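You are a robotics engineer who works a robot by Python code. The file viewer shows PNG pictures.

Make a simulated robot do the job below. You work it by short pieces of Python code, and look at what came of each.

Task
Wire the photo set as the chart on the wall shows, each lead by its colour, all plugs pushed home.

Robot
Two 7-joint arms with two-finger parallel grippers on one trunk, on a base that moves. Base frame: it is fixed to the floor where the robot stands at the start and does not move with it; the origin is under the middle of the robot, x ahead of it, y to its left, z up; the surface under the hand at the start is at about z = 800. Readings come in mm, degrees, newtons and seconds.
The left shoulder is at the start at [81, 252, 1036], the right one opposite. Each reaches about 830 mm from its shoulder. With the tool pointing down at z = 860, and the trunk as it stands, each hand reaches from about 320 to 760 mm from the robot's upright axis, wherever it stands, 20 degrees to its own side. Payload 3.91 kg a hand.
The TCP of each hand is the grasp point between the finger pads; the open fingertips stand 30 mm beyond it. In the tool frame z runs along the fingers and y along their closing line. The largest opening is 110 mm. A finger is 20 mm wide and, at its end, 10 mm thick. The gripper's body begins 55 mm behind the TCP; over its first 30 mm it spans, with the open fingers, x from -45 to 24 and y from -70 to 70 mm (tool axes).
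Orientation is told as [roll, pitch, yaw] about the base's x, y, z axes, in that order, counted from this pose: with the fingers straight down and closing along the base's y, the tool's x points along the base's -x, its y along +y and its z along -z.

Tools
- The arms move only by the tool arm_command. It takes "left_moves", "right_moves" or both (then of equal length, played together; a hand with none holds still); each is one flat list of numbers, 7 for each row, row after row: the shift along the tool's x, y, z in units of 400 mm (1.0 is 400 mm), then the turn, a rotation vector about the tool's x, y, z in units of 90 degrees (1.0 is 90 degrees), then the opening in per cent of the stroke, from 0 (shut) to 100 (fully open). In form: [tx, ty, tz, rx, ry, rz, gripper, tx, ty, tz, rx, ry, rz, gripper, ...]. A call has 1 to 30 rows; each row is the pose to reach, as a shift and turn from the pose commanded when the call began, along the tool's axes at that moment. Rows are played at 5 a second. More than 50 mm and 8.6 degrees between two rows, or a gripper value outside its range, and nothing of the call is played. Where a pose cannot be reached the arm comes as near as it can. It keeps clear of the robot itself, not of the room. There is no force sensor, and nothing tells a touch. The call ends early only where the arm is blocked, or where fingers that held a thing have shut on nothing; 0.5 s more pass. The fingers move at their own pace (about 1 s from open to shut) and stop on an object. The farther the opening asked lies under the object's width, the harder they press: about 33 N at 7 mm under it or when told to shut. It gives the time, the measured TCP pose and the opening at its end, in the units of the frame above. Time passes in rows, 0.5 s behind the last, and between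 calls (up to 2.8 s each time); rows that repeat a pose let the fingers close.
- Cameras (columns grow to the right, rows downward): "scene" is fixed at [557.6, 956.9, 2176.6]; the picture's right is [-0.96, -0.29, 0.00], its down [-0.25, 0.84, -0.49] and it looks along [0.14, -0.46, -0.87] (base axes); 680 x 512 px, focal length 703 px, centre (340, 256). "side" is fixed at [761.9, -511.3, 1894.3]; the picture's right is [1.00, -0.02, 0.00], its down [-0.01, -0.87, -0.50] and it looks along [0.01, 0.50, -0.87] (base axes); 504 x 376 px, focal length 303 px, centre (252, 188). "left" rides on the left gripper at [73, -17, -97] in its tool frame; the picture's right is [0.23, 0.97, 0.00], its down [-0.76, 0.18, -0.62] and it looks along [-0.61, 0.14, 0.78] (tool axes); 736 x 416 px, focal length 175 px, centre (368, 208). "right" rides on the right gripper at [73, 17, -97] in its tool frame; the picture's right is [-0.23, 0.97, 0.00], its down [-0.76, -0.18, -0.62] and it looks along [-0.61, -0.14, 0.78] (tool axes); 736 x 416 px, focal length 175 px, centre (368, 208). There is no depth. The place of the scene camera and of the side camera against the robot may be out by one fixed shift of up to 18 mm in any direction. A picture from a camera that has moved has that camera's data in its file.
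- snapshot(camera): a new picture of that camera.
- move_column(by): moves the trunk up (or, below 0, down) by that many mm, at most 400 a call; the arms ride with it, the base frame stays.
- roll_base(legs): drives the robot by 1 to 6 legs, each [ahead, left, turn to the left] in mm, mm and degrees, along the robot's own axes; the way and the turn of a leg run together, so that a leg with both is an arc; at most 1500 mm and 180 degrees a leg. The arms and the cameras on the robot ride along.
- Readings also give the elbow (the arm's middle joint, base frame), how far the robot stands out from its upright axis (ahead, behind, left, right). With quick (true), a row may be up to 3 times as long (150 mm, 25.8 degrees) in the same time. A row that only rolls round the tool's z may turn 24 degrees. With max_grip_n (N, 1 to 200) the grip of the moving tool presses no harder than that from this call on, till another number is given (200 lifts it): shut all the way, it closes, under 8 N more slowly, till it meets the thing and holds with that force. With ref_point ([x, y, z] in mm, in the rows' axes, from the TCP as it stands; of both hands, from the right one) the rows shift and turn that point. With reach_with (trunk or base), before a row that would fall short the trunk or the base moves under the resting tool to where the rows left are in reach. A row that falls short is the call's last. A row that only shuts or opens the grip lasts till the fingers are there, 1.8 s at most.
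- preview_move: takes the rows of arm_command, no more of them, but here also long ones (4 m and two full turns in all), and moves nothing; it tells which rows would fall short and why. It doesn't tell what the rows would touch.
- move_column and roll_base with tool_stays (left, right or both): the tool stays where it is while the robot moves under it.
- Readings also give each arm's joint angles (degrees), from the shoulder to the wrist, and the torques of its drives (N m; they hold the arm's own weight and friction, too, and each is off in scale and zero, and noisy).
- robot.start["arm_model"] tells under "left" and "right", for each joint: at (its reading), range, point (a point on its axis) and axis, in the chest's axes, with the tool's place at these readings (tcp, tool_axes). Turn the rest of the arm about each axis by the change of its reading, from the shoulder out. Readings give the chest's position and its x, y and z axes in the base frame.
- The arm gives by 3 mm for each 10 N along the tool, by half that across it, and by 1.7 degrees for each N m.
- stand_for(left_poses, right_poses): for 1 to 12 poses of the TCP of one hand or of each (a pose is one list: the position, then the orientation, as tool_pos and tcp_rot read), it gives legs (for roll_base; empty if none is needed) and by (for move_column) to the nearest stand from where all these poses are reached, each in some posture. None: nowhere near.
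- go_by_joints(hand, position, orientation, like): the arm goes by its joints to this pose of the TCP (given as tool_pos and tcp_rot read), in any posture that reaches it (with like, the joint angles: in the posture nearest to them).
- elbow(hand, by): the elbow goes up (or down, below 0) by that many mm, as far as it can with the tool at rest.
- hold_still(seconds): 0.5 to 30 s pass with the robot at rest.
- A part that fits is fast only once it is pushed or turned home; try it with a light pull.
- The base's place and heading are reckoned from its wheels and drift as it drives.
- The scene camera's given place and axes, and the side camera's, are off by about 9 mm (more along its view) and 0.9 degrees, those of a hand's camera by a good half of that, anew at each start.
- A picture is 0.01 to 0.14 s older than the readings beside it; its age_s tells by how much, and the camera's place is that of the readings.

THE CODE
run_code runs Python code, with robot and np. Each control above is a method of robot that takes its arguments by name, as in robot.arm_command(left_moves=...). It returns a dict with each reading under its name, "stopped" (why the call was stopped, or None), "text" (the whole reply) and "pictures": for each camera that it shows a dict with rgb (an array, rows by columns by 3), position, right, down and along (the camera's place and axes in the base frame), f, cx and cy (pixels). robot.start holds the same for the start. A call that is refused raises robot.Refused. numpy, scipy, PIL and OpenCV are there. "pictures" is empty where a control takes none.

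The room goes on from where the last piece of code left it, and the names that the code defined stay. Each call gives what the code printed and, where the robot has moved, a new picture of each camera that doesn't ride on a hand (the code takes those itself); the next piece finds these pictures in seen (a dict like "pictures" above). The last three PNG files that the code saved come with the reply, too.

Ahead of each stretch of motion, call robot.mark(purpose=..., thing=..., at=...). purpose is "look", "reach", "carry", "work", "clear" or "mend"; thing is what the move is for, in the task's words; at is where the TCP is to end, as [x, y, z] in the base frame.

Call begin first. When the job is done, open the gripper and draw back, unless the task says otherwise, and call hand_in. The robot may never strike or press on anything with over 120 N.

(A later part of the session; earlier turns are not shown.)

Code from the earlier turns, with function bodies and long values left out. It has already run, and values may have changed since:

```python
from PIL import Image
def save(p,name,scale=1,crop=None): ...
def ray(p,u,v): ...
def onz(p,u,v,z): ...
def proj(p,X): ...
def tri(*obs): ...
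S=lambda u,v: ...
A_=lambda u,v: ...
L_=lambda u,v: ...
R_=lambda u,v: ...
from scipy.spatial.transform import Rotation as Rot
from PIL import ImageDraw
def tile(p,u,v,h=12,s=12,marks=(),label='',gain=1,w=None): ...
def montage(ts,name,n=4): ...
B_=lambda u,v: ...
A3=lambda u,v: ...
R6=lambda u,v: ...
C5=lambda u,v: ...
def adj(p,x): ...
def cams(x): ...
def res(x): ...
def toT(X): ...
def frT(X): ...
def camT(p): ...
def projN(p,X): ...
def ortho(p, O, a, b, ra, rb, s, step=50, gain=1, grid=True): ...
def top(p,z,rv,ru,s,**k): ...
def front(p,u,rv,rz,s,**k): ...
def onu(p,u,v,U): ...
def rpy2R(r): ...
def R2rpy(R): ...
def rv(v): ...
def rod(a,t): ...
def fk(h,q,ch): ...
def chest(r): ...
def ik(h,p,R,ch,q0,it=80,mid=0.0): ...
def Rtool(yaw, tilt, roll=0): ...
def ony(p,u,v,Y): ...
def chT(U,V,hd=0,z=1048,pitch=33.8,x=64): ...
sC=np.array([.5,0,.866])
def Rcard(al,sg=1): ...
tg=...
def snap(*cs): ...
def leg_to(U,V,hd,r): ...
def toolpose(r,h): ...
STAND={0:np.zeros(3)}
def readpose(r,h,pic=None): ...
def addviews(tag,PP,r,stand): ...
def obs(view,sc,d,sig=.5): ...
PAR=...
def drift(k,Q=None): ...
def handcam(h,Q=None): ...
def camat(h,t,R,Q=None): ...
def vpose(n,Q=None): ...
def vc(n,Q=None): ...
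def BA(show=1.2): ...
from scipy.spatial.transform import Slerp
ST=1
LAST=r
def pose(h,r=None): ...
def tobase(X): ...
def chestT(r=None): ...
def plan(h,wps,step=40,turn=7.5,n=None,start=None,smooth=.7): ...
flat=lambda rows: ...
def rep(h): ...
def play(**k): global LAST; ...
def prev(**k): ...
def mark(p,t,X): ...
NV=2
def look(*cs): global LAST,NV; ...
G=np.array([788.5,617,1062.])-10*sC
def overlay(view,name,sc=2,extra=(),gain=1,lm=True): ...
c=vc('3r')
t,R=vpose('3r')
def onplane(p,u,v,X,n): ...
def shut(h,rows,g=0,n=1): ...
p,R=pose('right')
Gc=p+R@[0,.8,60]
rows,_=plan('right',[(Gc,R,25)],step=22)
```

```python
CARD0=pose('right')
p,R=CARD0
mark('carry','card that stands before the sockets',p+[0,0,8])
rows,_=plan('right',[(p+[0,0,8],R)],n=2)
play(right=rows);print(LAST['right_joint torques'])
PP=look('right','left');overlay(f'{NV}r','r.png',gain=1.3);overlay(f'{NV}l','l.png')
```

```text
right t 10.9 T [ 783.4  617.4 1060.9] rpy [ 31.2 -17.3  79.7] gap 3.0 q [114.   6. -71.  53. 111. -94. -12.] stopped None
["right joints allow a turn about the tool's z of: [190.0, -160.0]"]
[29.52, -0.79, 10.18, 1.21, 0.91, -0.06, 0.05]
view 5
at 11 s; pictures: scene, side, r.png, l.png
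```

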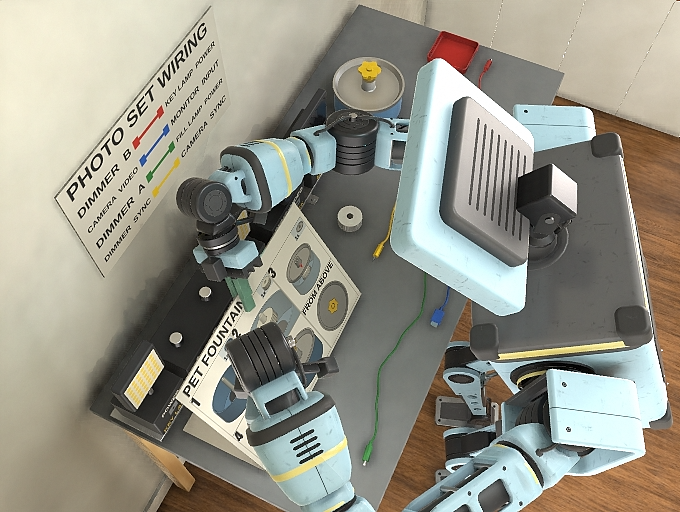

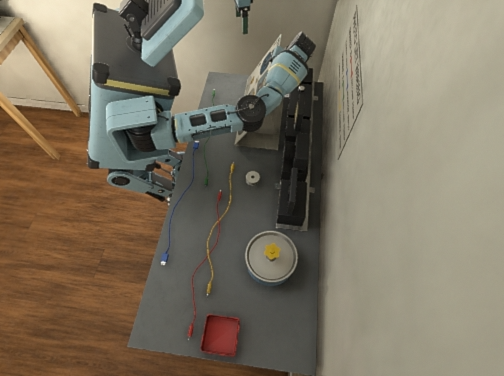

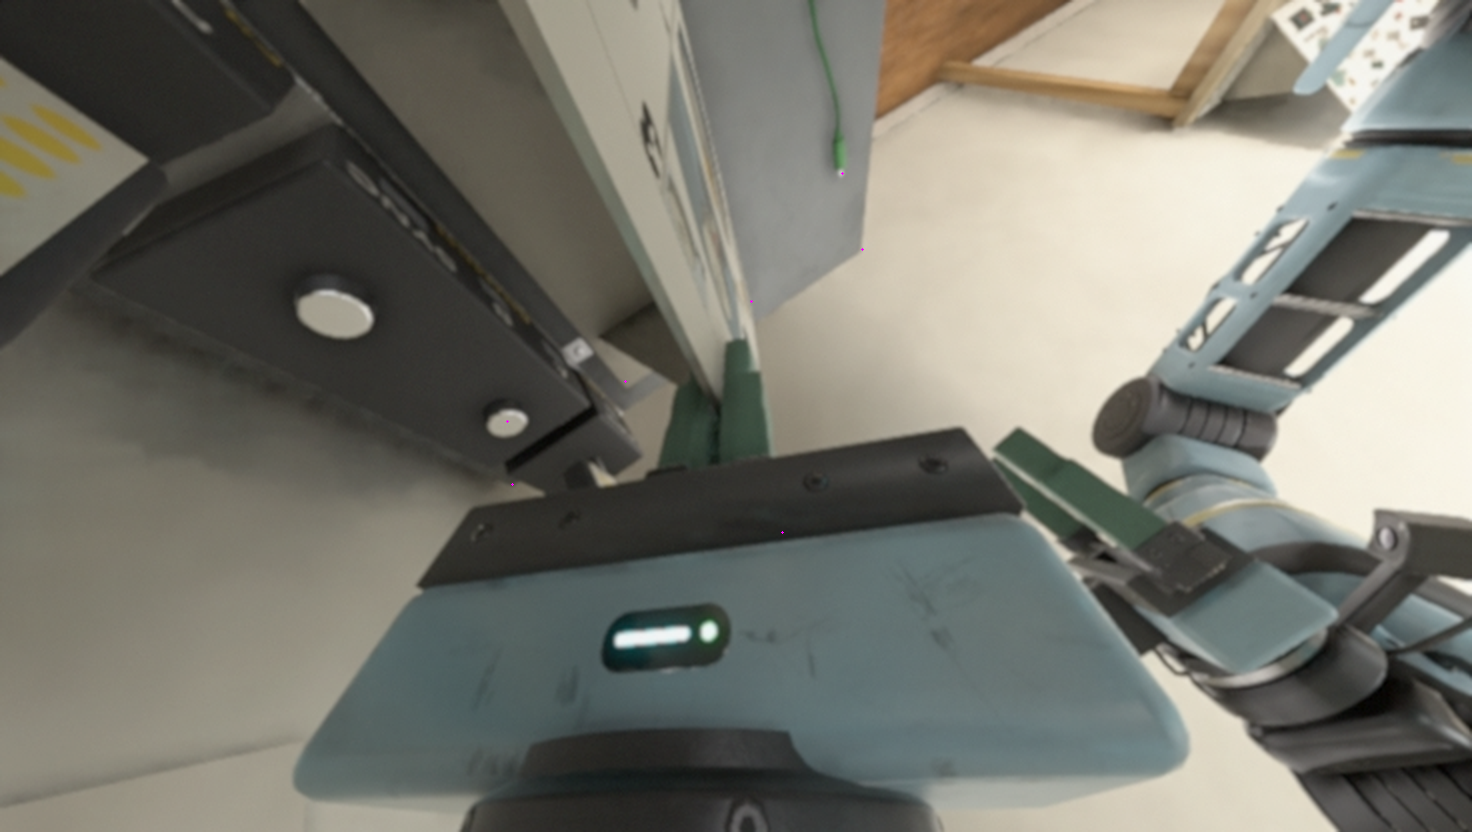

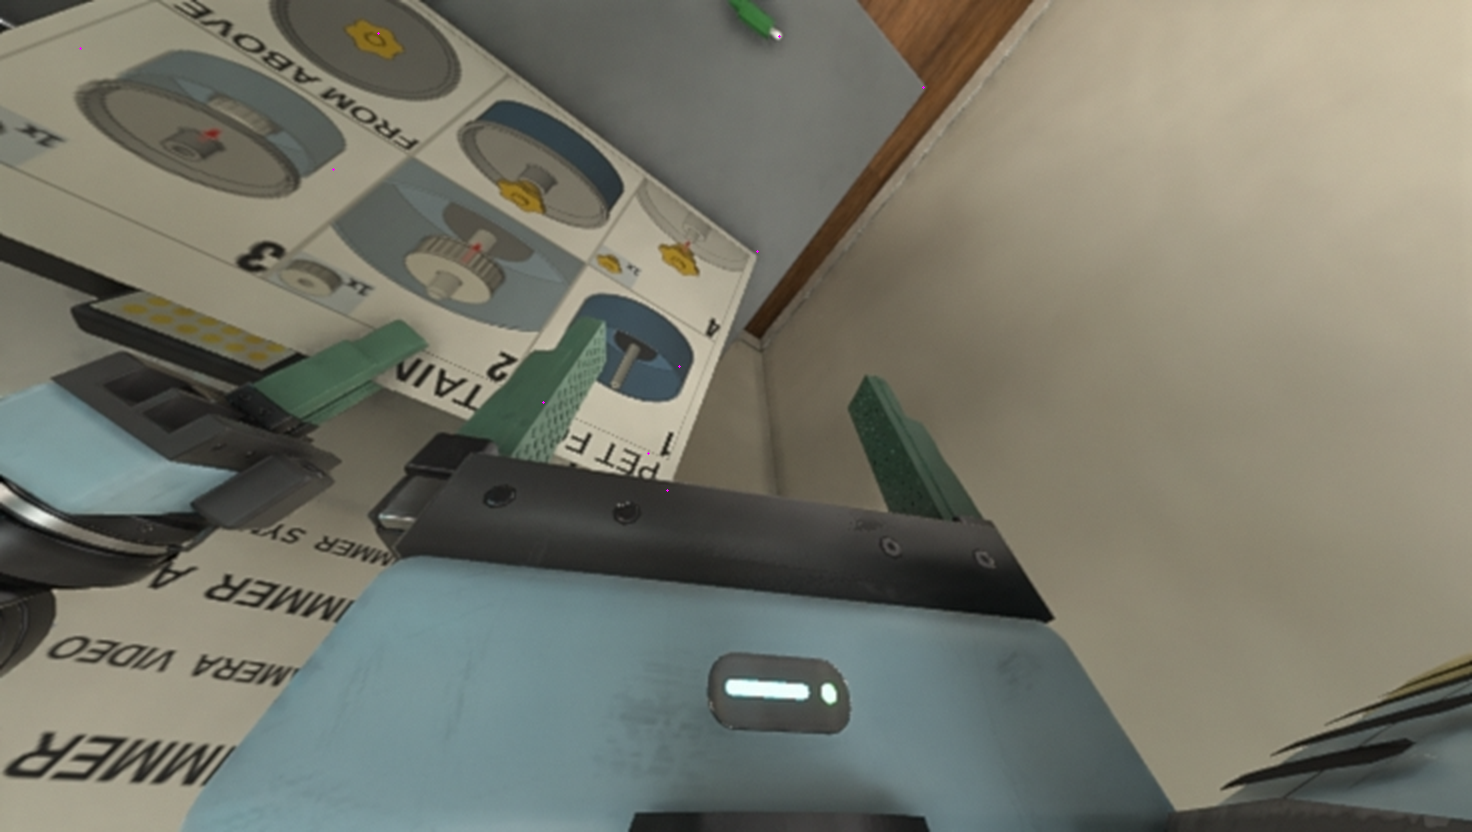

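```python
cp=[]
for v in np.linspace(409,831,12):
    for a in np.linspace(0,1,9): cp.append([637+150*a,v,802+260*a])
    for a in np.linspace(0,1,6): cp.append([637+193*a,v,797])
cp=np.array(cp);CPT=(cp-CARD0[0])@CARD0[1]
def segd(X,a,b):
    t=np.clip((X-a)@(b-a)/((b-a)@(b-a)),0,1);return np.linalg.norm(X-a-t[:,None]*(b-a),axis=1).min()
def simcard(ps,ch=None):
    q=LAST['right_joint angles']
    for p,R in ps:
        q,e,a,pt=ik('right',p,R,ch or chestT(),q);X=p+CPT@R.T
        f=np.maximum(np.linalg.norm(X[:,:2]-[852,-88],axis=1)-97,X[:,2]-880).min()
        print(p.round(),q.round(),round(e),'elb',pt[3].round(),'fore',round(segd(X,pt[3],pt[5])),'upper',round(segd(X,pt[1],pt[3])),'fount',round(f),'Umax',X[:,0].max().round())
Rc=CARD0[1]
rows,ps=plan('right',[([755,590,1115],Rc),([700,380,1130],Rc),([700,100,1150],rv([0,0,-5])@Rc),([720,-50,1165],rv([0,0,-15])@Rc)],step=35)
simcard(ps);prev(right=rows)
```

```text
[ 777.  611. 1073.] [115.   8. -70.  57. 112. -94.  -9.] 0 elb [ 731.  279. 1150.] fore 102 upper 151 fount 395 Umax 826.0
[ 765.  597. 1096.] [116.  11. -69.  63. 114. -95.  -5.] 0 elb [ 736.  263. 1157.] fore 93 upper 142 fount 382 Umax 813.0
[ 752.  575. 1112.] [116.  15. -68.  71. 115. -95.  -1.] 0 elb [ 741.  238. 1160.] fore 87 upper 136 fount 361 Umax 800.0
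[ 743.  544. 1118.] [116.  21. -66.  79. 117. -95.   2.] 0 elb [ 746.  206. 1156.] fore 84 upper 133 fount 331 Umax 791.0
[ 734.  510. 1121.] [115.  27. -65.  86. 118. -95.   4.] 0 elb [ 748.  173. 1151.] fore 83 upper 132 fount 299 Umax 782.0
[ 725.  477. 1123.] [114.  32. -64.  93. 120. -96.   6.] 0 elb [ 746.  140. 1148.] fore 82 upper 128 fount 268 Umax 773.0
[ 716.  443. 1126.] [113.  38. -62.  99. 122. -96.   7.] 0 elb [ 742.  108. 1145.] fore 80 upper 121 fount 238 Umax 764.0
[ 708.  409. 1128.] [112.  43. -61. 104. 125. -97.   7.] 0 elb [ 734.   76. 1143.] fore 77 upper 114 fount 208 Umax 756.0
[ 702.  375. 1130.] [111.  49. -59. 108. 127. -97.   7.] 0 elb [ 722.   45. 1142.] fore 73 upper 106 fount 178 Umax 751.0
[ 700.  341. 1133.] [110.  54. -57. 111. 129. -99.   6.] 0 elb [ 708.   15. 1141.] fore 67 upper 99 fount 148 Umax 751.0
[ 700.  306. 1135.] [ 110.   60.  -55.  113.  132. -101.    3.] 0 elb [ 691.  -14. 1142.] fore 60 upper 94 fount 118 Umax 753.0
[ 700.  271. 1138.] [ 109.   66.  -54.  113.  134. -103.    1.] 0 elb [ 671.  -41. 1143.] fore 53 upper 91 fount 90 Umax 755.0
[ 700.  237. 1140.] [ 108.   71.  -53.  114.  136. -105.   -3.] 0 elb [ 648.  -65. 1145.] fore 49 upper 92 fount 64 Umax 757.0
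[ 700.  202. 1143.] [ 107.   77.  -52.  113.  137. -107.   -7.] 0 elb [ 625.  -86. 1149.] fore 50 upper 95 fount 43 Umax 760.0
[ 700.  167. 1145.] [ 106.   82.  -51.  112.  139. -110.  -11.] 0 elb [ 601. -104. 1152.] fore 57 upper 100 fount 29 Umax 762.0
[ 700.  132. 1148.] [ 106.   87.  -51.  110.  139. -113.  -16.] 0 elb [ 578. -118. 1157.] fore 68 upper 108 fount 24 Umax 765.0
[ 701.   98. 1150.] [  69.   92.  -16.  107.  140. -115.  -22.] 0 elb [ 553. -130. 1170.] fore 80 upper 125 fount 23 Umax 770.0
[ 705.   63. 1154.] [  66.  102.  -20.  103.  141. -113.  -32.] 0 elb [ 521. -137. 1207.] fore 105 upper 164 fount 21 Umax 780.0
[ 709.   29. 1157.] [  68.  105.  -25.   98.  141. -115.  -38.] 0 elb [ 505. -140. 1220.] fore 111 upper 182 fount 19 Umax 793.0
[ 714.   -5. 1161.] [  64.  111.  -27.   93.  142. -115.  -46.] 0 elb [ 491. -137. 1244.] fore 123 upper 208 fount 23 Umax 805.0
[ 718.  -35. 1163.] [  59.  114.  -28.   87.  143. -115.  -53.] 0 elb [ 485. -131. 1264.] fore 130 upper 228 fount 26 Umax 816.0
[ 720.  -50. 1165.] [  57.  116.  -29.   84.  143. -115.  -57.] 0 elb [ 484. -127. 1274.] fore 133 upper 236 fount 27 Umax 822.0
{'right': 22} right hand would fall short: row 17, 18, 19, 20, 21, 22 (row 17: joint 6 at its end (1 is at the shoulder); short by 16.0 mm and 0.0 degrees; another posture of the arm reaches the last pose; with reach_with the robot looks for a place from which the rows are in reach)
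at 11 s; pictures: scene, side
```

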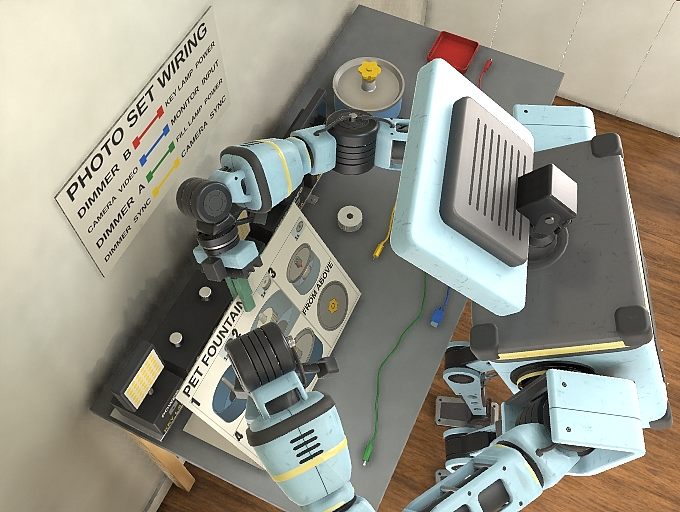

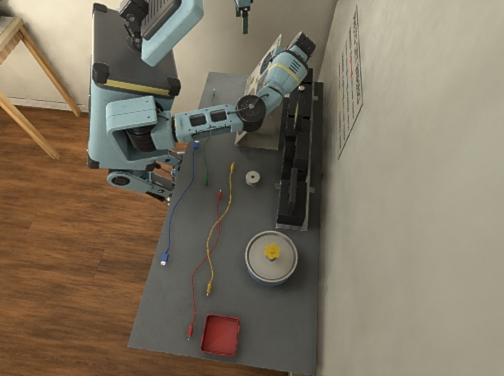

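```python
mark('carry','card that stands before the sockets',[680,-50,1165])
LAST=robot.move_column(by=95);print(LAST['text'])
rows,ps=plan('right',[([745,560,1160],Rc),([690,380,1160],Rc),([675,100,1165],rv([0,0,-3])@Rc),([680,-50,1165],rv([0,0,-8])@Rc)],step=35)
simcard(ps);prev(right=rows)
```

```text
time: 12.6
left_tool_pos: [737.2, 688.7, 1233.7]
left_tcp_rot: [0.0, 0.5, 13.2]
left_finger_gap: 109.9
left_joint angles: [116.0, 40.4, -77.6, 88.5, -79.4, 111.4, -128.8]
left_joint torques: [13.51, -0.51, 8.06, -1.36, 0.18, -0.27, 0.27]
left_elbow: [491.8, 840.0, 1312.0]
right_tool_pos: [870.1, 494.9, 1142.0]
right_tcp_rot: [31.7, -17.0, 70.8]
right_finger_gap: 3.0
right_joint angles: [104.3, -4.4, -73.6, 26.7, 112.1, -98.2, -26.7]
right_joint torques: [30.15, 0.49, 7.14, 1.83, 0.93, -0.26, 0.12]
right_elbow: [707.6, 227.5, 1258.2]
right hand out of reach, approached as far as the arm can: row 1
trunk travel left (down, up): [-492.0, 22.0]
robot x, y, heading: [320.2, 340.2, 13.3]
stands out: [690.0, 280.0, 520.0, 311.0]
chest position: [321.6, 340.1, 1242.5]
chest axes: [[0.95, 0.2229, -0.2188], [-0.2284, 0.9736, 0.0], [0.213, 0.05, 0.9758]]
[ 777.  607. 1146.] [103.   1. -73.  38. 113. -97. -21.] 0 elb [ 678.  302. 1250.] fore 120 upper 171 fount 390 Umax 825.0
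[ 762.  584. 1152.] [102.   9. -72.  53. 113. -95. -14.] 0 elb [ 695.  260. 1242.] fore 109 upper 159 fount 368 Umax 809.0
[ 746.  555. 1158.] [101.  16. -71.  66. 114. -93.  -9.] 0 elb [ 705.  221. 1236.] fore 103 upper 152 fount 342 Umax 794.0
[ 734.  524. 1160.] [ 99.  22. -71.  75. 115. -93.  -5.] 0 elb [ 710.  184. 1230.] fore 100 upper 149 fount 313 Umax 782.0
[ 724.  492. 1160.] [ 98.  28. -70.  83. 116. -92.  -3.] 0 elb [ 711.  150. 1225.] fore 98 upper 148 fount 284 Umax 772.0
[ 714.  460. 1160.] [ 97.  34. -69.  90. 118. -92.  -2.] 0 elb [ 708.  116. 1221.] fore 97 upper 147 fount 255 Umax 762.0
[ 705.  428. 1160.] [ 96.  39. -68.  97. 119. -92.  -1.] 0 elb [ 703.   84. 1218.] fore 97 upper 144 fount 227 Umax 753.0
[ 696.  396. 1160.] [ 95.  45. -67. 102. 120. -92.  -1.] 0 elb [ 694.   52. 1217.] fore 95 upper 141 fount 199 Umax 744.0
[ 690.  363. 1160.] [ 94.  50. -65. 106. 122. -93.  -2.] 0 elb [ 682.   21. 1216.] fore 94 upper 137 fount 171 Umax 739.0
[ 687.  329. 1161.] [ 93.  56. -64. 109. 124. -94.  -3.] 0 elb [ 667.   -8. 1217.] fore 91 upper 134 fount 143 Umax 737.0
[ 685.  296. 1162.] [ 92.  62. -63. 112. 126. -95.  -6.] 0 elb [ 649.  -36. 1219.] fore 90 upper 134 fount 116 Umax 737.0
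[ 684.  262. 1162.] [ 91.  67. -62. 113. 127. -96.  -9.] 0 elb [ 629.  -62. 1222.] fore 90 upper 135 fount 92 Umax 736.0
[ 682.  229. 1163.] [ 90.  73. -61. 114. 129. -98. -13.] 0 elb [ 607.  -85. 1226.] fore 92 upper 139 fount 70 Umax 736.0
[ 680.  195. 1163.] [  89.   78.  -61.  114.  130. -100.  -17.] 0 elb [ 583. -106. 1231.] fore 97 upper 145 fount 53 Umax 735.0
[ 678.  162. 1164.] [  89.   84.  -60.  114.  131. -102.  -21.] 0 elb [ 559. -123. 1237.] fore 104 upper 153 fount 43 Umax 735.0
[ 677.  128. 1164.] [  88.   88.  -60.  113.  132. -104.  -26.] 0 elb [ 536. -137. 1243.] fore 112 upper 164 fount 41 Umax 735.0
[ 676.   94. 1165.] [  87.   93.  -61.  111.  132. -106.  -31.] 0 elb [ 514. -147. 1249.] fore 118 upper 176 fount 42 Umax 736.0
[ 676.   61. 1165.] [  87.   96.  -62.  108.  132. -108.  -36.] 0 elb [ 495. -155. 1255.] fore 122 upper 190 fount 42 Umax 740.0
[ 677.   27. 1165.] [  87.   99.  -62.  104.  131. -111.  -41.] 0 elb [ 479. -160. 1259.] fore 126 upper 204 fount 40 Umax 745.0
[ 679.   -6. 1165.] [  86.  102.  -63.  100.  130. -113.  -46.] 0 elb [ 467. -163. 1263.] fore 129 upper 217 fount 37 Umax 751.0
[ 679.  -35. 1165.] [  84.  103.  -62.   96.  129. -115.  -51.] 0 elb [ 460. -165. 1267.] fore 130 upper 227 fount 34 Umax 755.0
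[ 680.  -50. 1165.] [  79.  104.  -59.   93.  129. -115.  -54.] 0 elb [ 456. -165. 1275.] fore 133 upper 235 fount 31 Umax 757.0
{'right': 22} every row is in reach
at 13 s; pictures: scene, side
```

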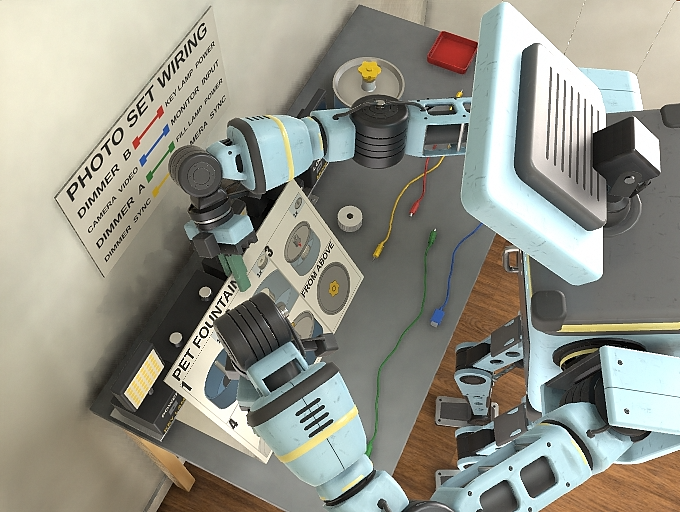

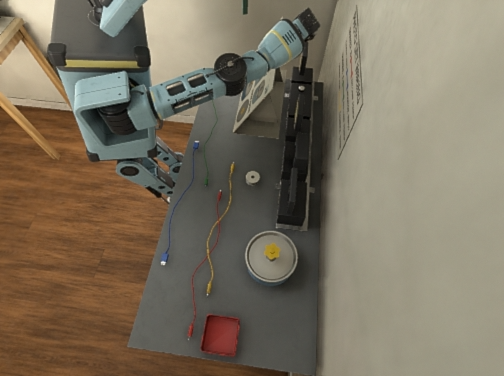

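```python
rows,ps=plan('right',[([745,560,1155],Rc),([690,380,1155],Rc),([675,100,1162],rv([0,0,-3])@Rc),([678,-20,1162],rv([0,0,-7])@Rc)],step=32)
mark('carry','card that stands before the sockets',[678,-20,1162])
play(right=rows);print(LAST['text'])
PP=look('right','left','scene');overlay(f'{NV}r','r.png',gain=1.3,sc=1.5);overlay(f'{NV}l','l.png',gain=1.3)
front(vc(f'{NV}scene'),863,(880,20),(920,780),1.8,step=20,gain=1.6,grid=False).save('a.png')
TR=(1242.5,12.6,1.5)
tg['dsync']=([835,570,863],Rtool(0,15))
for U,V,hd in((290,280,0),(290,380,-15),(280,380,-22),(290,330,-10)):
    for k,(p,R) in tg.items():
        q,e,a,pt=ik('left',np.array(p),R,chT(U,V,hd,*TR),LAST['left_joint angles'],mid=.2)
        print(U,V,hd,k,q.round(),round(e),round(a),pt[3].round())
```

```text
right t 17.7 T [ 680.2  -22.4 1162.6] rpy [ 31.1 -17.5  73. ] gap 3.0 q [  88.  102.  -66.   98.  128. -114.  -49.] stopped None
["right joints allow a turn about the tool's z of: [260.0, -120.0]"]
time: 17.7
left_tool_pos: [737.0, 687.8, 1236.4]
left_tcp_rot: [0.1, 0.1, 13.3]
left_finger_gap: 109.9
left_joint angles: [115.9, 40.5, -77.6, 88.5, -79.5, 111.3, -128.8]
left_joint torques: [13.57, -1.73, 7.97, -1.4, 0.2, -0.28, 0.29]
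left_elbow: [492.7, 838.2, 1310.0]
right_tool_pos: [671.1, -123.6, 1162.6]
right_tcp_rot: [31.1, -17.5, 64.5]
right_finger_gap: 3.0
right_joint angles: [88.4, 102.1, -65.6, 97.7, 128.4, -114.4, -49.1]
right_joint torques: [6.4, 3.95, 11.45, -1.05, 0.67, -0.53, 0.12]
right_elbow: [436.3, -233.9, 1260.9]
right joints allow a turn about the tool's z of: [260.0, -120.0]
trunk travel left (down, up): [-492.0, 22.0]
robot x, y, heading: [320.2, 340.2, 13.3]
stands out: [538.0, 280.0, 520.0, 702.0]
chest position: [319.9, 341.1, 1244.4]
chest axes: [[0.9508, 0.2232, -0.2149], [-0.2285, 0.9736, 0.0001], [0.2093, 0.049, 0.9766]]
view 6
290 280 0 redL [  78.  -20. -106.   62. -108.   89.   -2.] 0 0 [ 582.  390. 1104.]
290 280 0 yelL [  85.    4. -110.   88. -108.   84.    1.] 0 0 [ 626.  525. 1128.]
290 280 0 yelR [  93.  -14. -121.   71.  -98.   45. -172.] 38 8 [ 620.  425. 1169.]
290 280 0 grL [  37.   85.  -77.  133. -142.   71.  -27.] 0 0 [ 341.  861. 1189.]
290 280 0 grR [  92.    2. -123.  106. -119.   49. -153.] 0 0 [ 636.  516. 1162.]
290 280 0 key [  86.   58.  -99.   64.  -91.   50. -172.] 2 0 [ 503.  798. 1174.]
290 280 0 fill [  87.   33. -100.   84. -115.   62. -120.] 0 0 [ 595.  687. 1155.]
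290 280 0 csync [  89.   15. -103.   75. -114.   65. -111.] 0 0 [ 628.  591. 1152.]
290 280 0 dsync [  86.   44.  -98.   85. -113.   59. -132.] 0 0 [ 557.  744. 1160.]
290 380 -15 redL [  71.  -23.  -91.   46. -120.   93.   -3.] 4 0 [ 578.  400. 1085.]
290 380 -15 yelL [  85.    3. -108.   83. -104.   84.   10.] 0 0 [ 676.  526. 1126.]
290 380 -15 yelR [  93.  -19. -126.   58.  -85.   43. -172.] 21 4 [ 632.  414. 1172.]
290 380 -15 grL [  26.   81.  -80.  144. -154.   81.    2.] 0 0 [ 482.  925. 1161.]
290 380 -15 grR [  88.    1. -117.   98. -120.   54. -145.] 0 0 [ 677.  513. 1140.]
290 380 -15 key [  67.   79.  -82.   92. -108.   51. -145.] 0 0 [ 534.  908. 1188.]
290 380 -15 fill [  85.   41.  -99.   95. -121.   68. -101.] 0 0 [ 675.  738. 1152.]
290 380 -15 csync [  88.   20. -103.   80. -117.   68.  -96.] 0 0 [ 699.  623. 1153.]
290 380 -15 dsync [  81.   55.  -94.  101. -122.   65. -111.] 0 0 [ 633.  815. 1156.]
280 380 -22 redL [  80.  -15. -103.   53. -102.   87.    4.] 0 0 [ 616.  390. 1112.]
280 380 -22 yelL [  85.   11. -108.   88. -104.   83.   14.] 0 0 [ 698.  521. 1129.]
280 380 -22 yelR [  87.   -8. -112.   62.  -98.   51. -172.] 0 0 [ 653.  420. 1138.]
280 380 -22 grL [  14.   85.  -75.  144. -158.   75.   10.] 5 0 [ 526.  907. 1181.]
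280 380 -22 grR [  88.    8. -116.  103. -123.   55. -140.] 0 0 [ 697.  503. 1140.]
280 380 -22 key [  54.   88.  -74.   95. -105.   45. -144.] 0 0 [ 548.  902. 1214.]
280 380 -22 fill [  82.   50.  -96.  100. -123.   68.  -99.] 0 0 [ 687.  742. 1153.]
280 380 -22 csync [  87.   30. -101.   87. -119.   69.  -93.] 0 0 [ 716.  628. 1153.]
280 380 -22 dsync [  75.   65.  -89.  105. -123.   65. -109.] 0 0 [ 640.  818. 1160.]
290 330 -10 redL [  79.  -19. -104.   57. -106.   88.    2.] 0 0 [ 601.  391. 1107.]
290 330 -10 yelL [  85.    6. -110.   88. -106.   84.    8.] 0 0 [ 666.  526. 1128.]
290 330 -10 yelR [  97.  -18. -129.   66.  -83.   39. -172.] 17 3 [ 635.  400. 1189.]
290 330 -10 grL [  26.   87.  -76.  140. -150.   73.   -8.] 0 0 [ 429.  897. 1194.]
290 330 -10 grR [  89.    3. -119.  104. -121.   53. -146.] 0 0 [ 670.  513. 1147.]
290 330 -10 key [  72.   74.  -85.   82. -101.   51. -158.] 0 0 [ 514.  862. 1179.]
290 330 -10 fill [  85.   41.  -99.   93. -120.   66. -108.] 0 0 [ 642.  722. 1153.]
290 330 -10 csync [  88.   22. -102.   82. -117.   67. -101.] 0 0 [ 675.  615. 1153.]
290 330 -10 dsync [  81.   54.  -94.   96. -119.   62. -119.] 0 0 [ 598.  789. 1157.]
at 18 s; pictures: scene, side, r.png, l.png, a.png
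```

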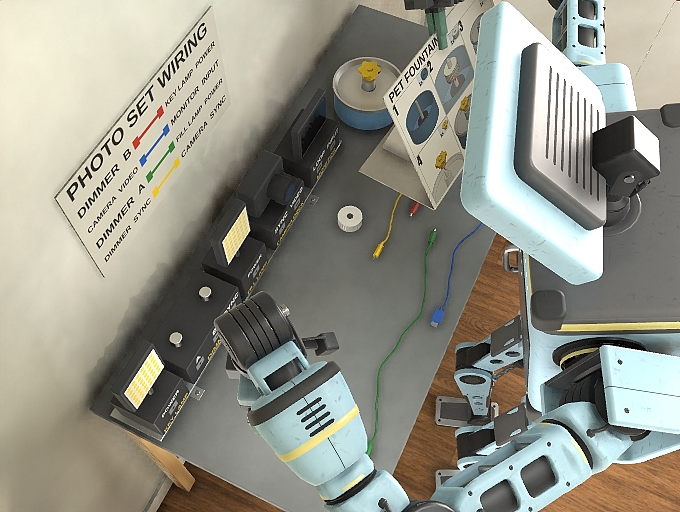

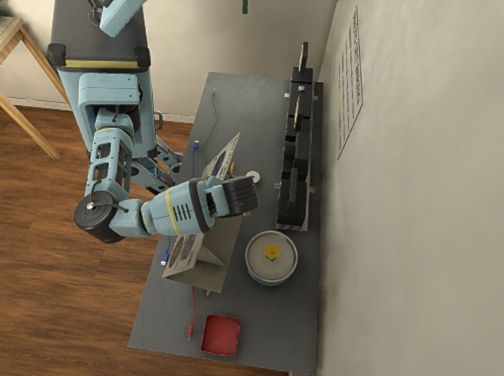

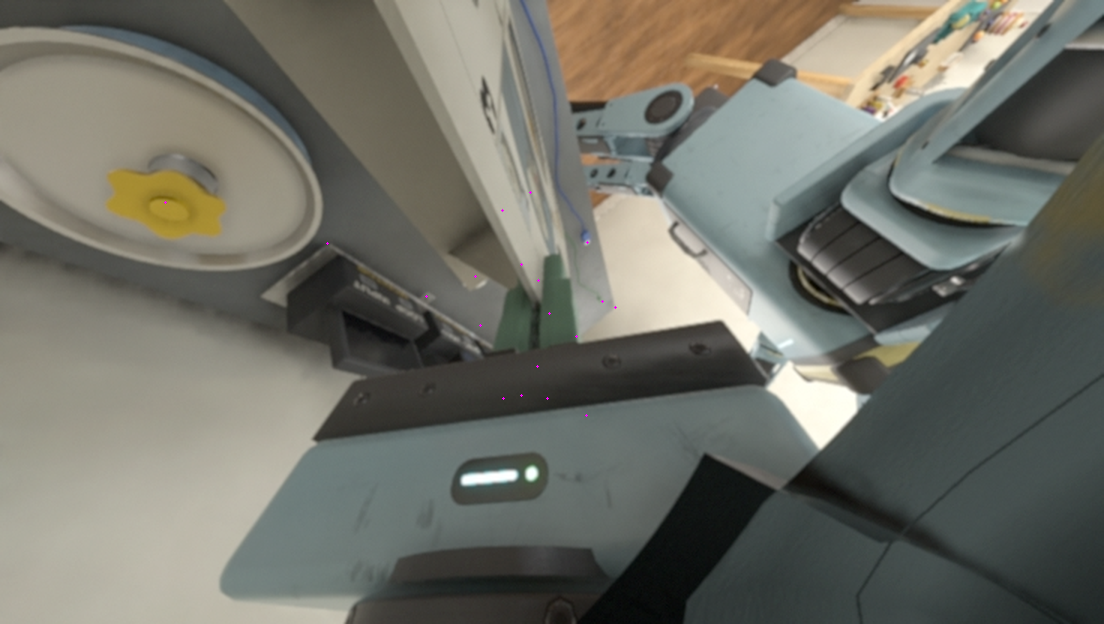

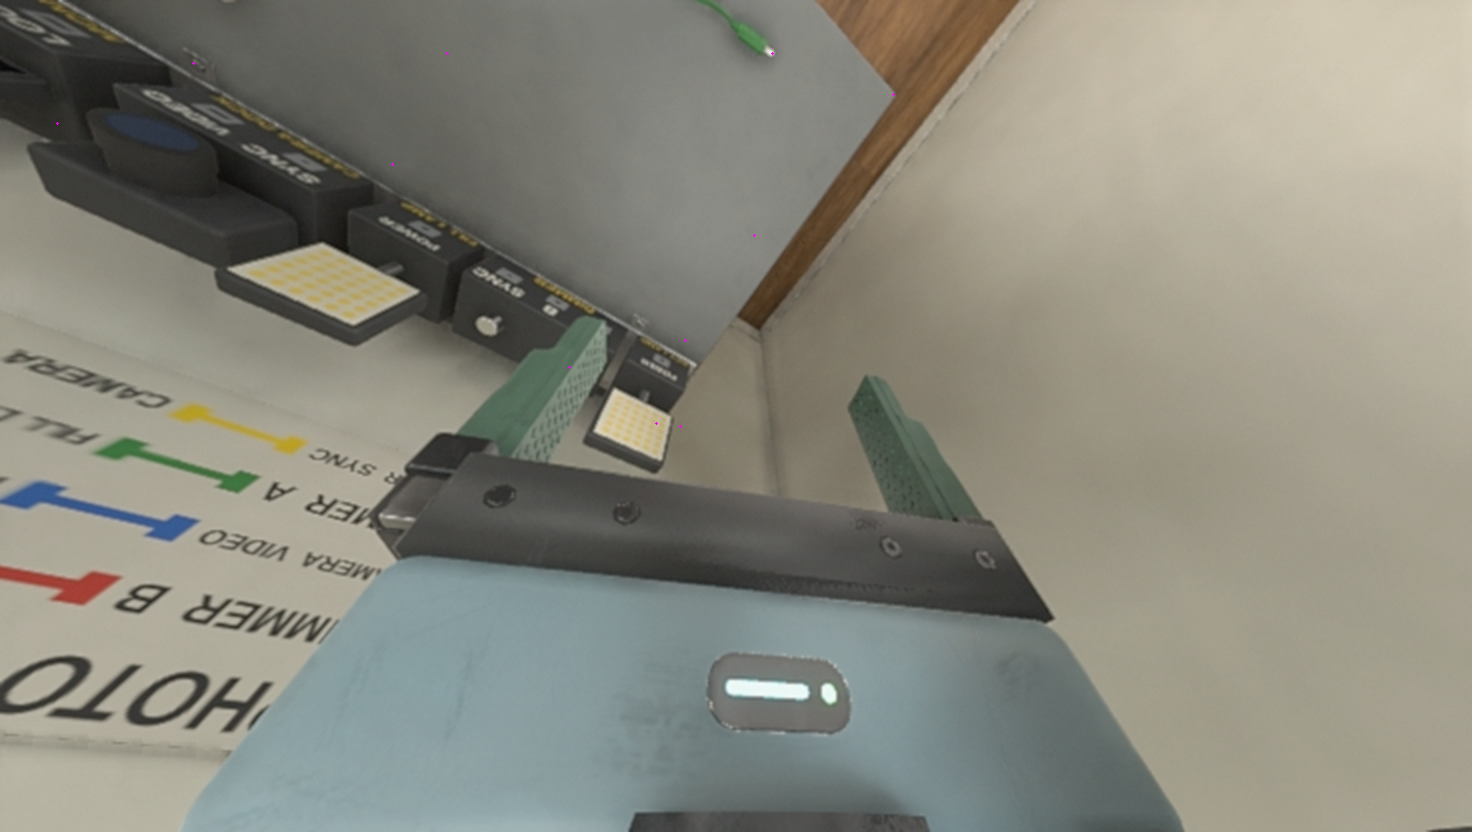

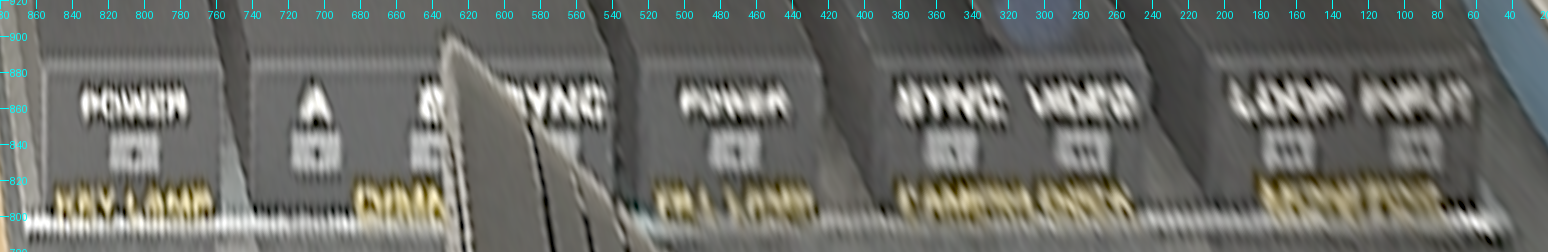

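```python
print('torso corner',tri((vc('6r'),660/1.5,175/1.5),(vc('0side'),155,152)),'hip',tri((vc('6r'),668/1.5,105/1.5),(vc('0side'),120,181)))
for U,V,hd in((280,335,-18),(275,320,-15)):
    for k,(p,R) in tg.items():
        q,e,a,pt=ik('left',np.array(p),R,chT(U,V,hd,*TR),LAST['left_joint angles'],mid=.2)
        print(U,V,hd,k,q.round(),round(e),round(a),pt[3].round())
montage([front(vc('6l'),863,(880,440),(900,790),3.4,step=20,gain=1.6,grid=False),front(vc('6l'),863,(460,20),(900,790),3.4,step=20,gain=1.6,grid=False),front(vc('2r'),863,(460,20),(900,790),3.4,step=20,gain=1.6,grid=False)],'a.png',1)
```

```text
torso corner (array([357.1, 238.7, 928.1]), [5.2, 5.2]) hip (array([220.5, 179.9, 821.7]), [27.9, 27.9])
280 335 -18 redL [  81.  -11. -105.   64. -103.   86.    7.] 0 0 [ 631.  389. 1114.]
280 335 -18 yelL [  85.   14. -109.   93. -106.   83.   13.] 0 0 [ 691.  522. 1130.]
280 335 -18 yelR [  86.   -4. -110.   71. -103.   52. -171.] 0 0 [ 659.  422. 1133.]
280 335 -18 grL [  18.   92.  -78.  142. -156.   67.    3.] 0 0 [ 489.  883. 1219.]
280 335 -18 grR [  88.   11. -118.  108. -125.   55. -141.] 0 0 [ 692.  505. 1143.]
280 335 -18 key [  59.   84.  -77.   87. -100.   46. -155.] 0 0 [ 527.  865. 1201.]
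280 335 -18 fill [  82.   51.  -95.   99. -122.   67. -105.] 0 0 [ 658.  730. 1153.]
280 335 -18 csync [  87.   32. -101.   88. -119.   69.  -97.] 0 0 [ 696.  623. 1153.]
280 335 -18 dsync [  76.   65.  -89.  102. -121.   62. -116.] 0 0 [ 610.  796. 1162.]
275 320 -15 redL [  81.  -12. -105.   64. -103.   87.    5.] 0 0 [ 621.  390. 1114.]
275 320 -15 yelL [  85.   13. -109.   92. -106.   83.   10.] 0 0 [ 675.  524. 1131.]
275 320 -15 yelR [  92.   -8. -119.   71.  -94.   46. -172.] 1 0 [ 649.  408. 1162.]
275 320 -15 grL [  22.   92.  -77.  140. -152.   66.   -3.] 0 0 [ 456.  878. 1222.]
275 320 -15 grR [  89.   10. -119.  108. -124.   53. -144.] 0 0 [ 679.  508. 1148.]
275 320 -15 key [  65.   79.  -80.   81.  -98.   49. -160.] 0 0 [ 516.  850. 1188.]
275 320 -15 fill [  83.   48.  -96.   96. -121.   66. -109.] 0 0 [ 640.  720. 1154.]
275 320 -15 csync [  87.   30. -101.   85. -118.   67. -100.] 0 0 [ 678.  616. 1153.]
275 320 -15 dsync [  79.   62.  -91.   98. -119.   61. -120.] 0 0 [ 595.  783. 1162.]
at 18 s; pictures: a.png
```

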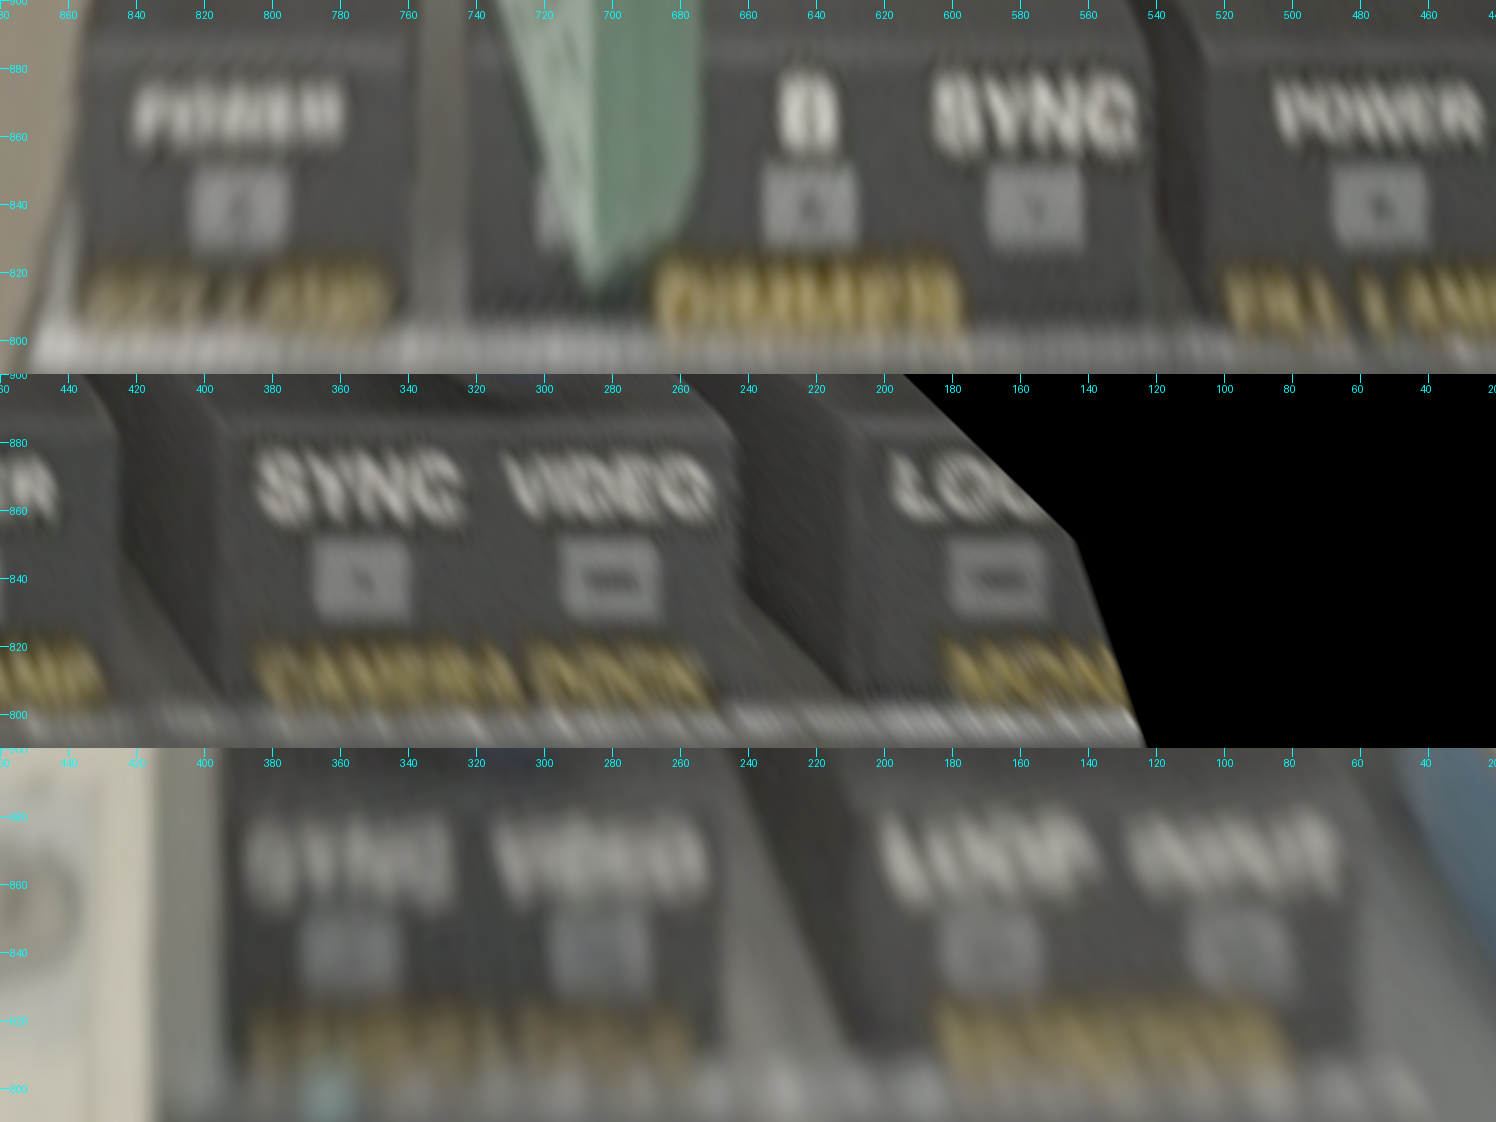

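```python
mark('reach','yellow lead',[651,295,826])
lg=leg_to(280,335,-18,LAST);print(lg)
LAST=robot.roll_base(legs=[lg]);print(LAST['text'])
def newstand():
    global ST
    ST+=1;STAND[ST]=toT(list(LAST['robot x, y, heading'][:2])+[0]);PAR[('st',ST)]=PAR[('st',ST-1)].copy()
newstand()
PP=look('right','left','scene');overlay(f'{NV}r','r.png',gain=1.3,sc=2);overlay(f'{NV}l','l.png',gain=1.3)
```

```text
[12.845808604872053, -50.73217563385295, -39.900000000000006]
time: 20.1
left_tool_pos: [867.6, 290.4, 1236.9]
left_tcp_rot: [-0.1, 0.1, -26.4]
left_finger_gap: 109.9
left_joint angles: [115.9, 40.5, -77.5, 88.5, -79.5, 111.3, -128.8]
left_joint torques: [13.21, -0.96, 7.99, -1.61, 0.15, -0.46, 0.26]
left_elbow: [777.8, 563.9, 1308.0]
right_tool_pos: [300.6, -292.5, 1164.9]
right_tcp_rot: [31.0, -17.6, 24.9]
right_finger_gap: 3.0
right_joint angles: [88.4, 102.1, -65.5, 97.8, 128.4, -114.4, -49.0]
right_joint torques: [5.93, 4.33, 11.65, -0.81, 0.65, -0.47, 0.08]
right_elbow: [51.2, -225.0, 1263.3]
trunk travel left (down, up): [-493.0, 22.0]
robot x, y, heading: [325.5, 289.1, -26.1]
stands out: [538.0, 280.0, 520.0, 701.0]
chest position: [326.5, 287.5, 1244.4]
chest axes: [[0.875, -0.4336, -0.215], [0.444, 0.896, 0.0], [0.1927, -0.0955, 0.9766]]
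view 7
at 20 s; pictures: scene, side, r.png, l.png
```

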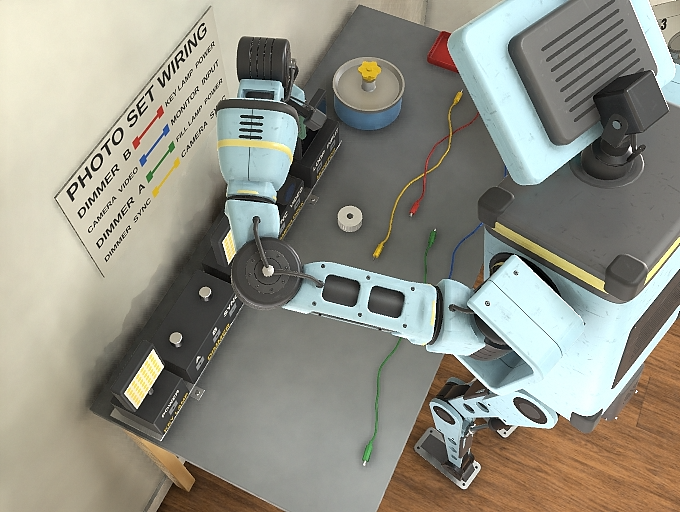

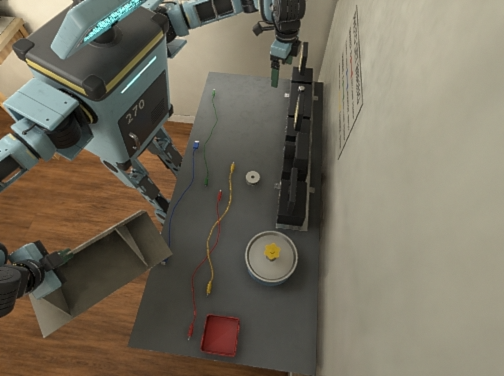

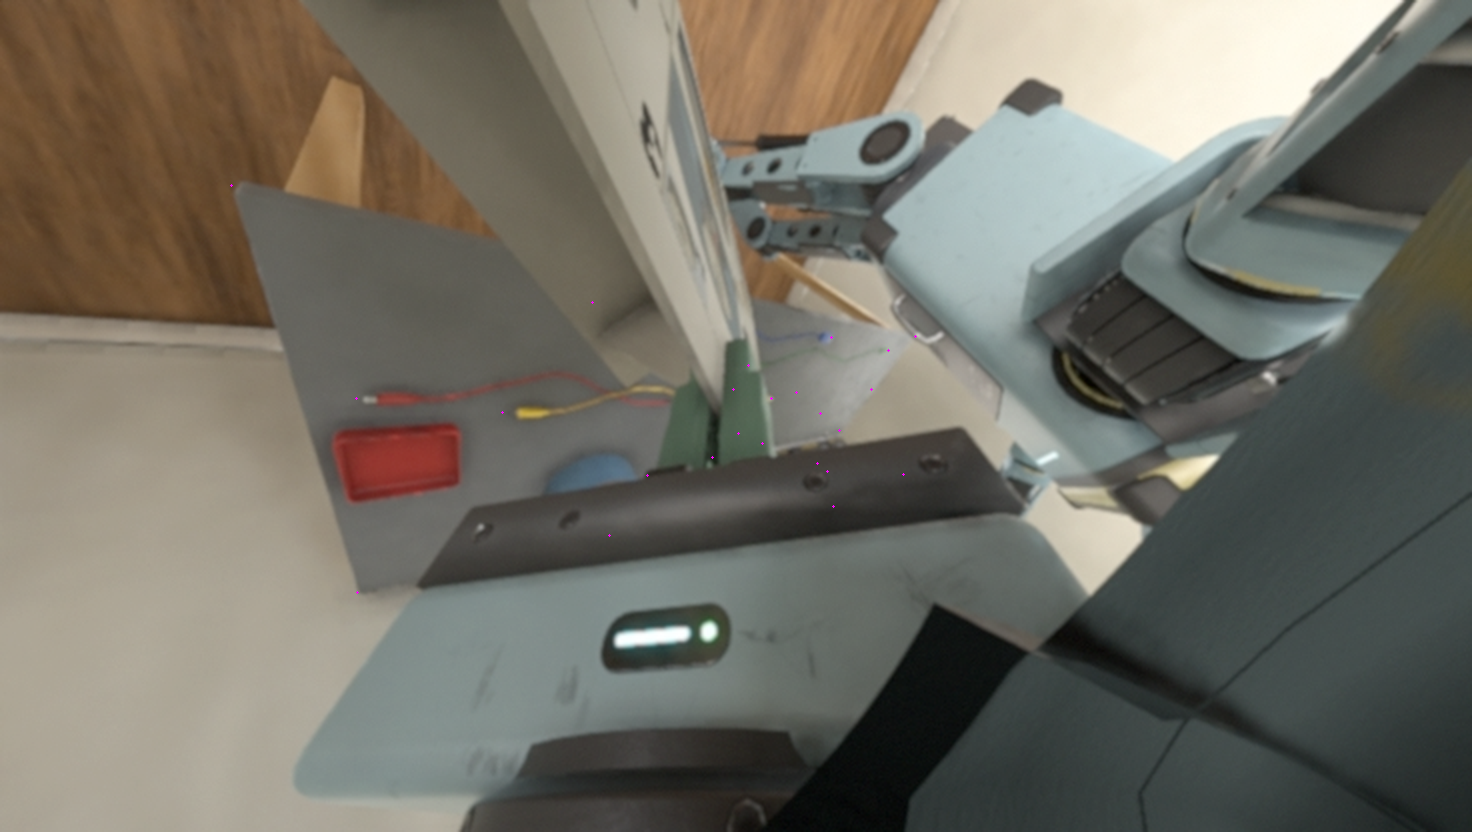

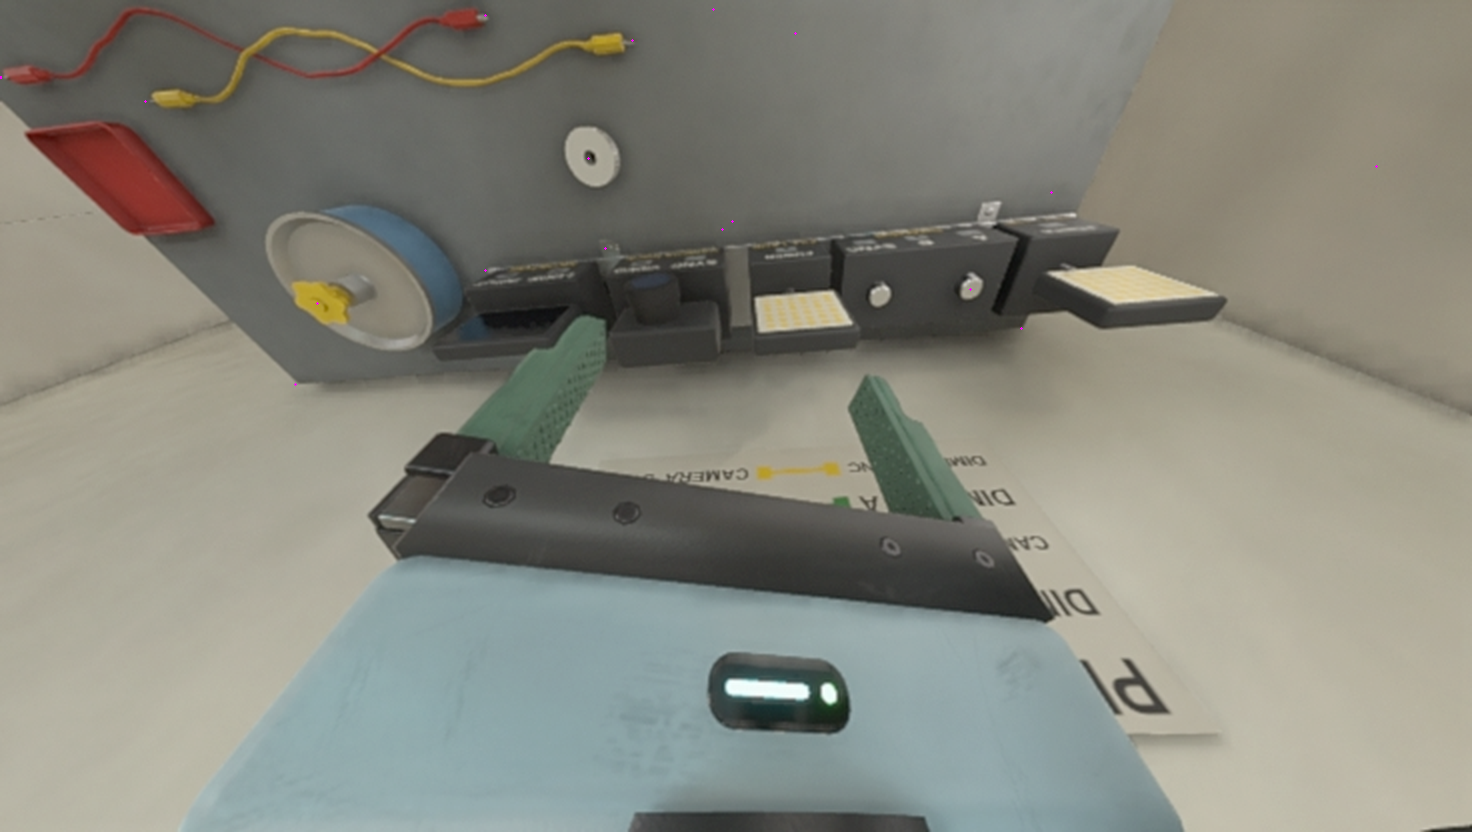

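```python
obs('6l',2,{'green L tip':(772,53),'table FL':(895,95),'bracket':(198,62),'knob2':(487,326),'bracket2':(640,321)})
obs('7l',2,{'red L tip':(487,18),'yellow L tip':(634,41),'yel R tip':(146,100),'filter':(590.5,157),'flower':(320,303),'table BR':(298,383),'plate FR':(488,268),'knob1':(970,289),'knob2':(879,295),'bracket2':(989,211),'bracket':(609,247)})
obs('7r',2,{'red R tip':(362,399),'table BR':(360,594),'table FR':(234,185)},.8)
obs('3r',2,{'knob2':(425,282),'bracket2':(597,332)})
obs('0scene',1,{'knob2':(80+625/5,230+310/5)});obs('0side',1,{'bracket2':(220+66.9,25+70.3)})
BA()
PT=lambda k:PAR[('p',k)]
print(PT('red L tip'),PT('knob1'),PT('knob2'))
Rg=Rtool(90,10);hov=np.array([622,135,890])
p0,Ra=pose('left');Rm=Slerp([0,1],Rot.from_matrix([Ra,Rg]))(.85).as_matrix()
rows,ps=plan('left',[([640,165,990],Rm,45),(hov,Rg,35)]);prev(left=rows)
```

```text
left [3.84, -1.46, -2.48, -0.23, -0.49, 0.06] +- [0.38, 0.33, 0.41, 0.08, 0.11, 0.09]
right [1.15, 5.11, -8.38, 0.1, 0.06, 0.04] +- [0.38, 0.32, 0.39, 0.08, 0.1, 0.09]
g [796.59, 861.0, 840.0, 0.0] +- [0.83, 10.0, 10.0, 0.4]
('st', 1) [-0.91, -0.51, -0.06] +- [1.04, 1.17, 0.1]
('st', 2) [-1.11, -1.8, -0.09] +- [1.1, 1.23, 0.11]
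  res 0r card bot R [1.3 0.8]
  res 0side yel R tip [-0.3  1.2]
[622.2 176.8 803.3] [908.1 696.5 904.4] [907.9 587.  904.8]
{'left': 17} every row is in reach
at 20 s; pictures: scene, side
```

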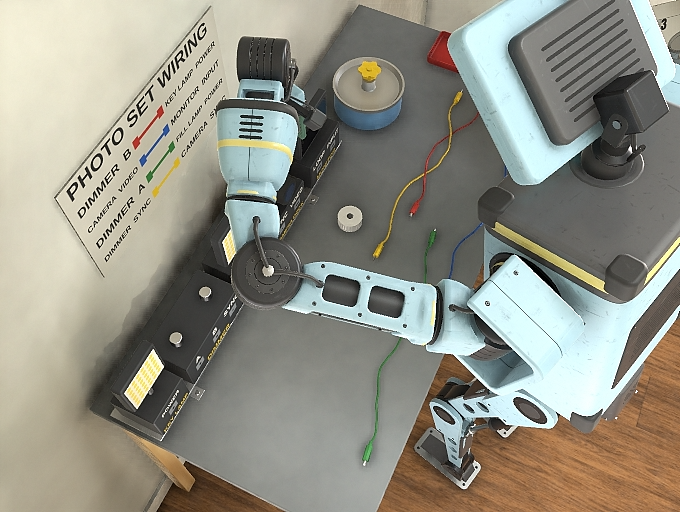

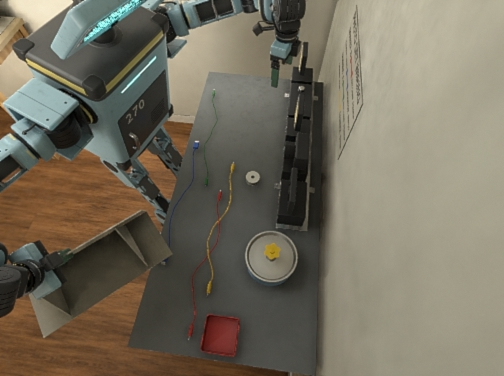

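```python
mark('reach','red lead',[622,144,829])
hov=np.array([622,138,875])
rows,ps=plan('left',[([640,165,990],Rm,45),(hov,Rg,35)])
play(left=rows)
PP=look('left');overlay(f'{NV}l','l.png',gain=1.2)
top(vc(f'{NV}l'),803.5,(200,90),(660,590),10,step=10,gain=1.2).save('a.png')
```

```text
left t 24.1 T [622.6 138.8 873.9] rpy [ -0.1 -10.1  90.1] gap 40.2 q [  92.   -9. -110.   73.  -93.   80.   12.] stopped None
["left joints allow a turn about the tool's z of: [180.0, -160.0]"]
view 8
at 24 s; pictures: scene, side, l.png, a.png
```

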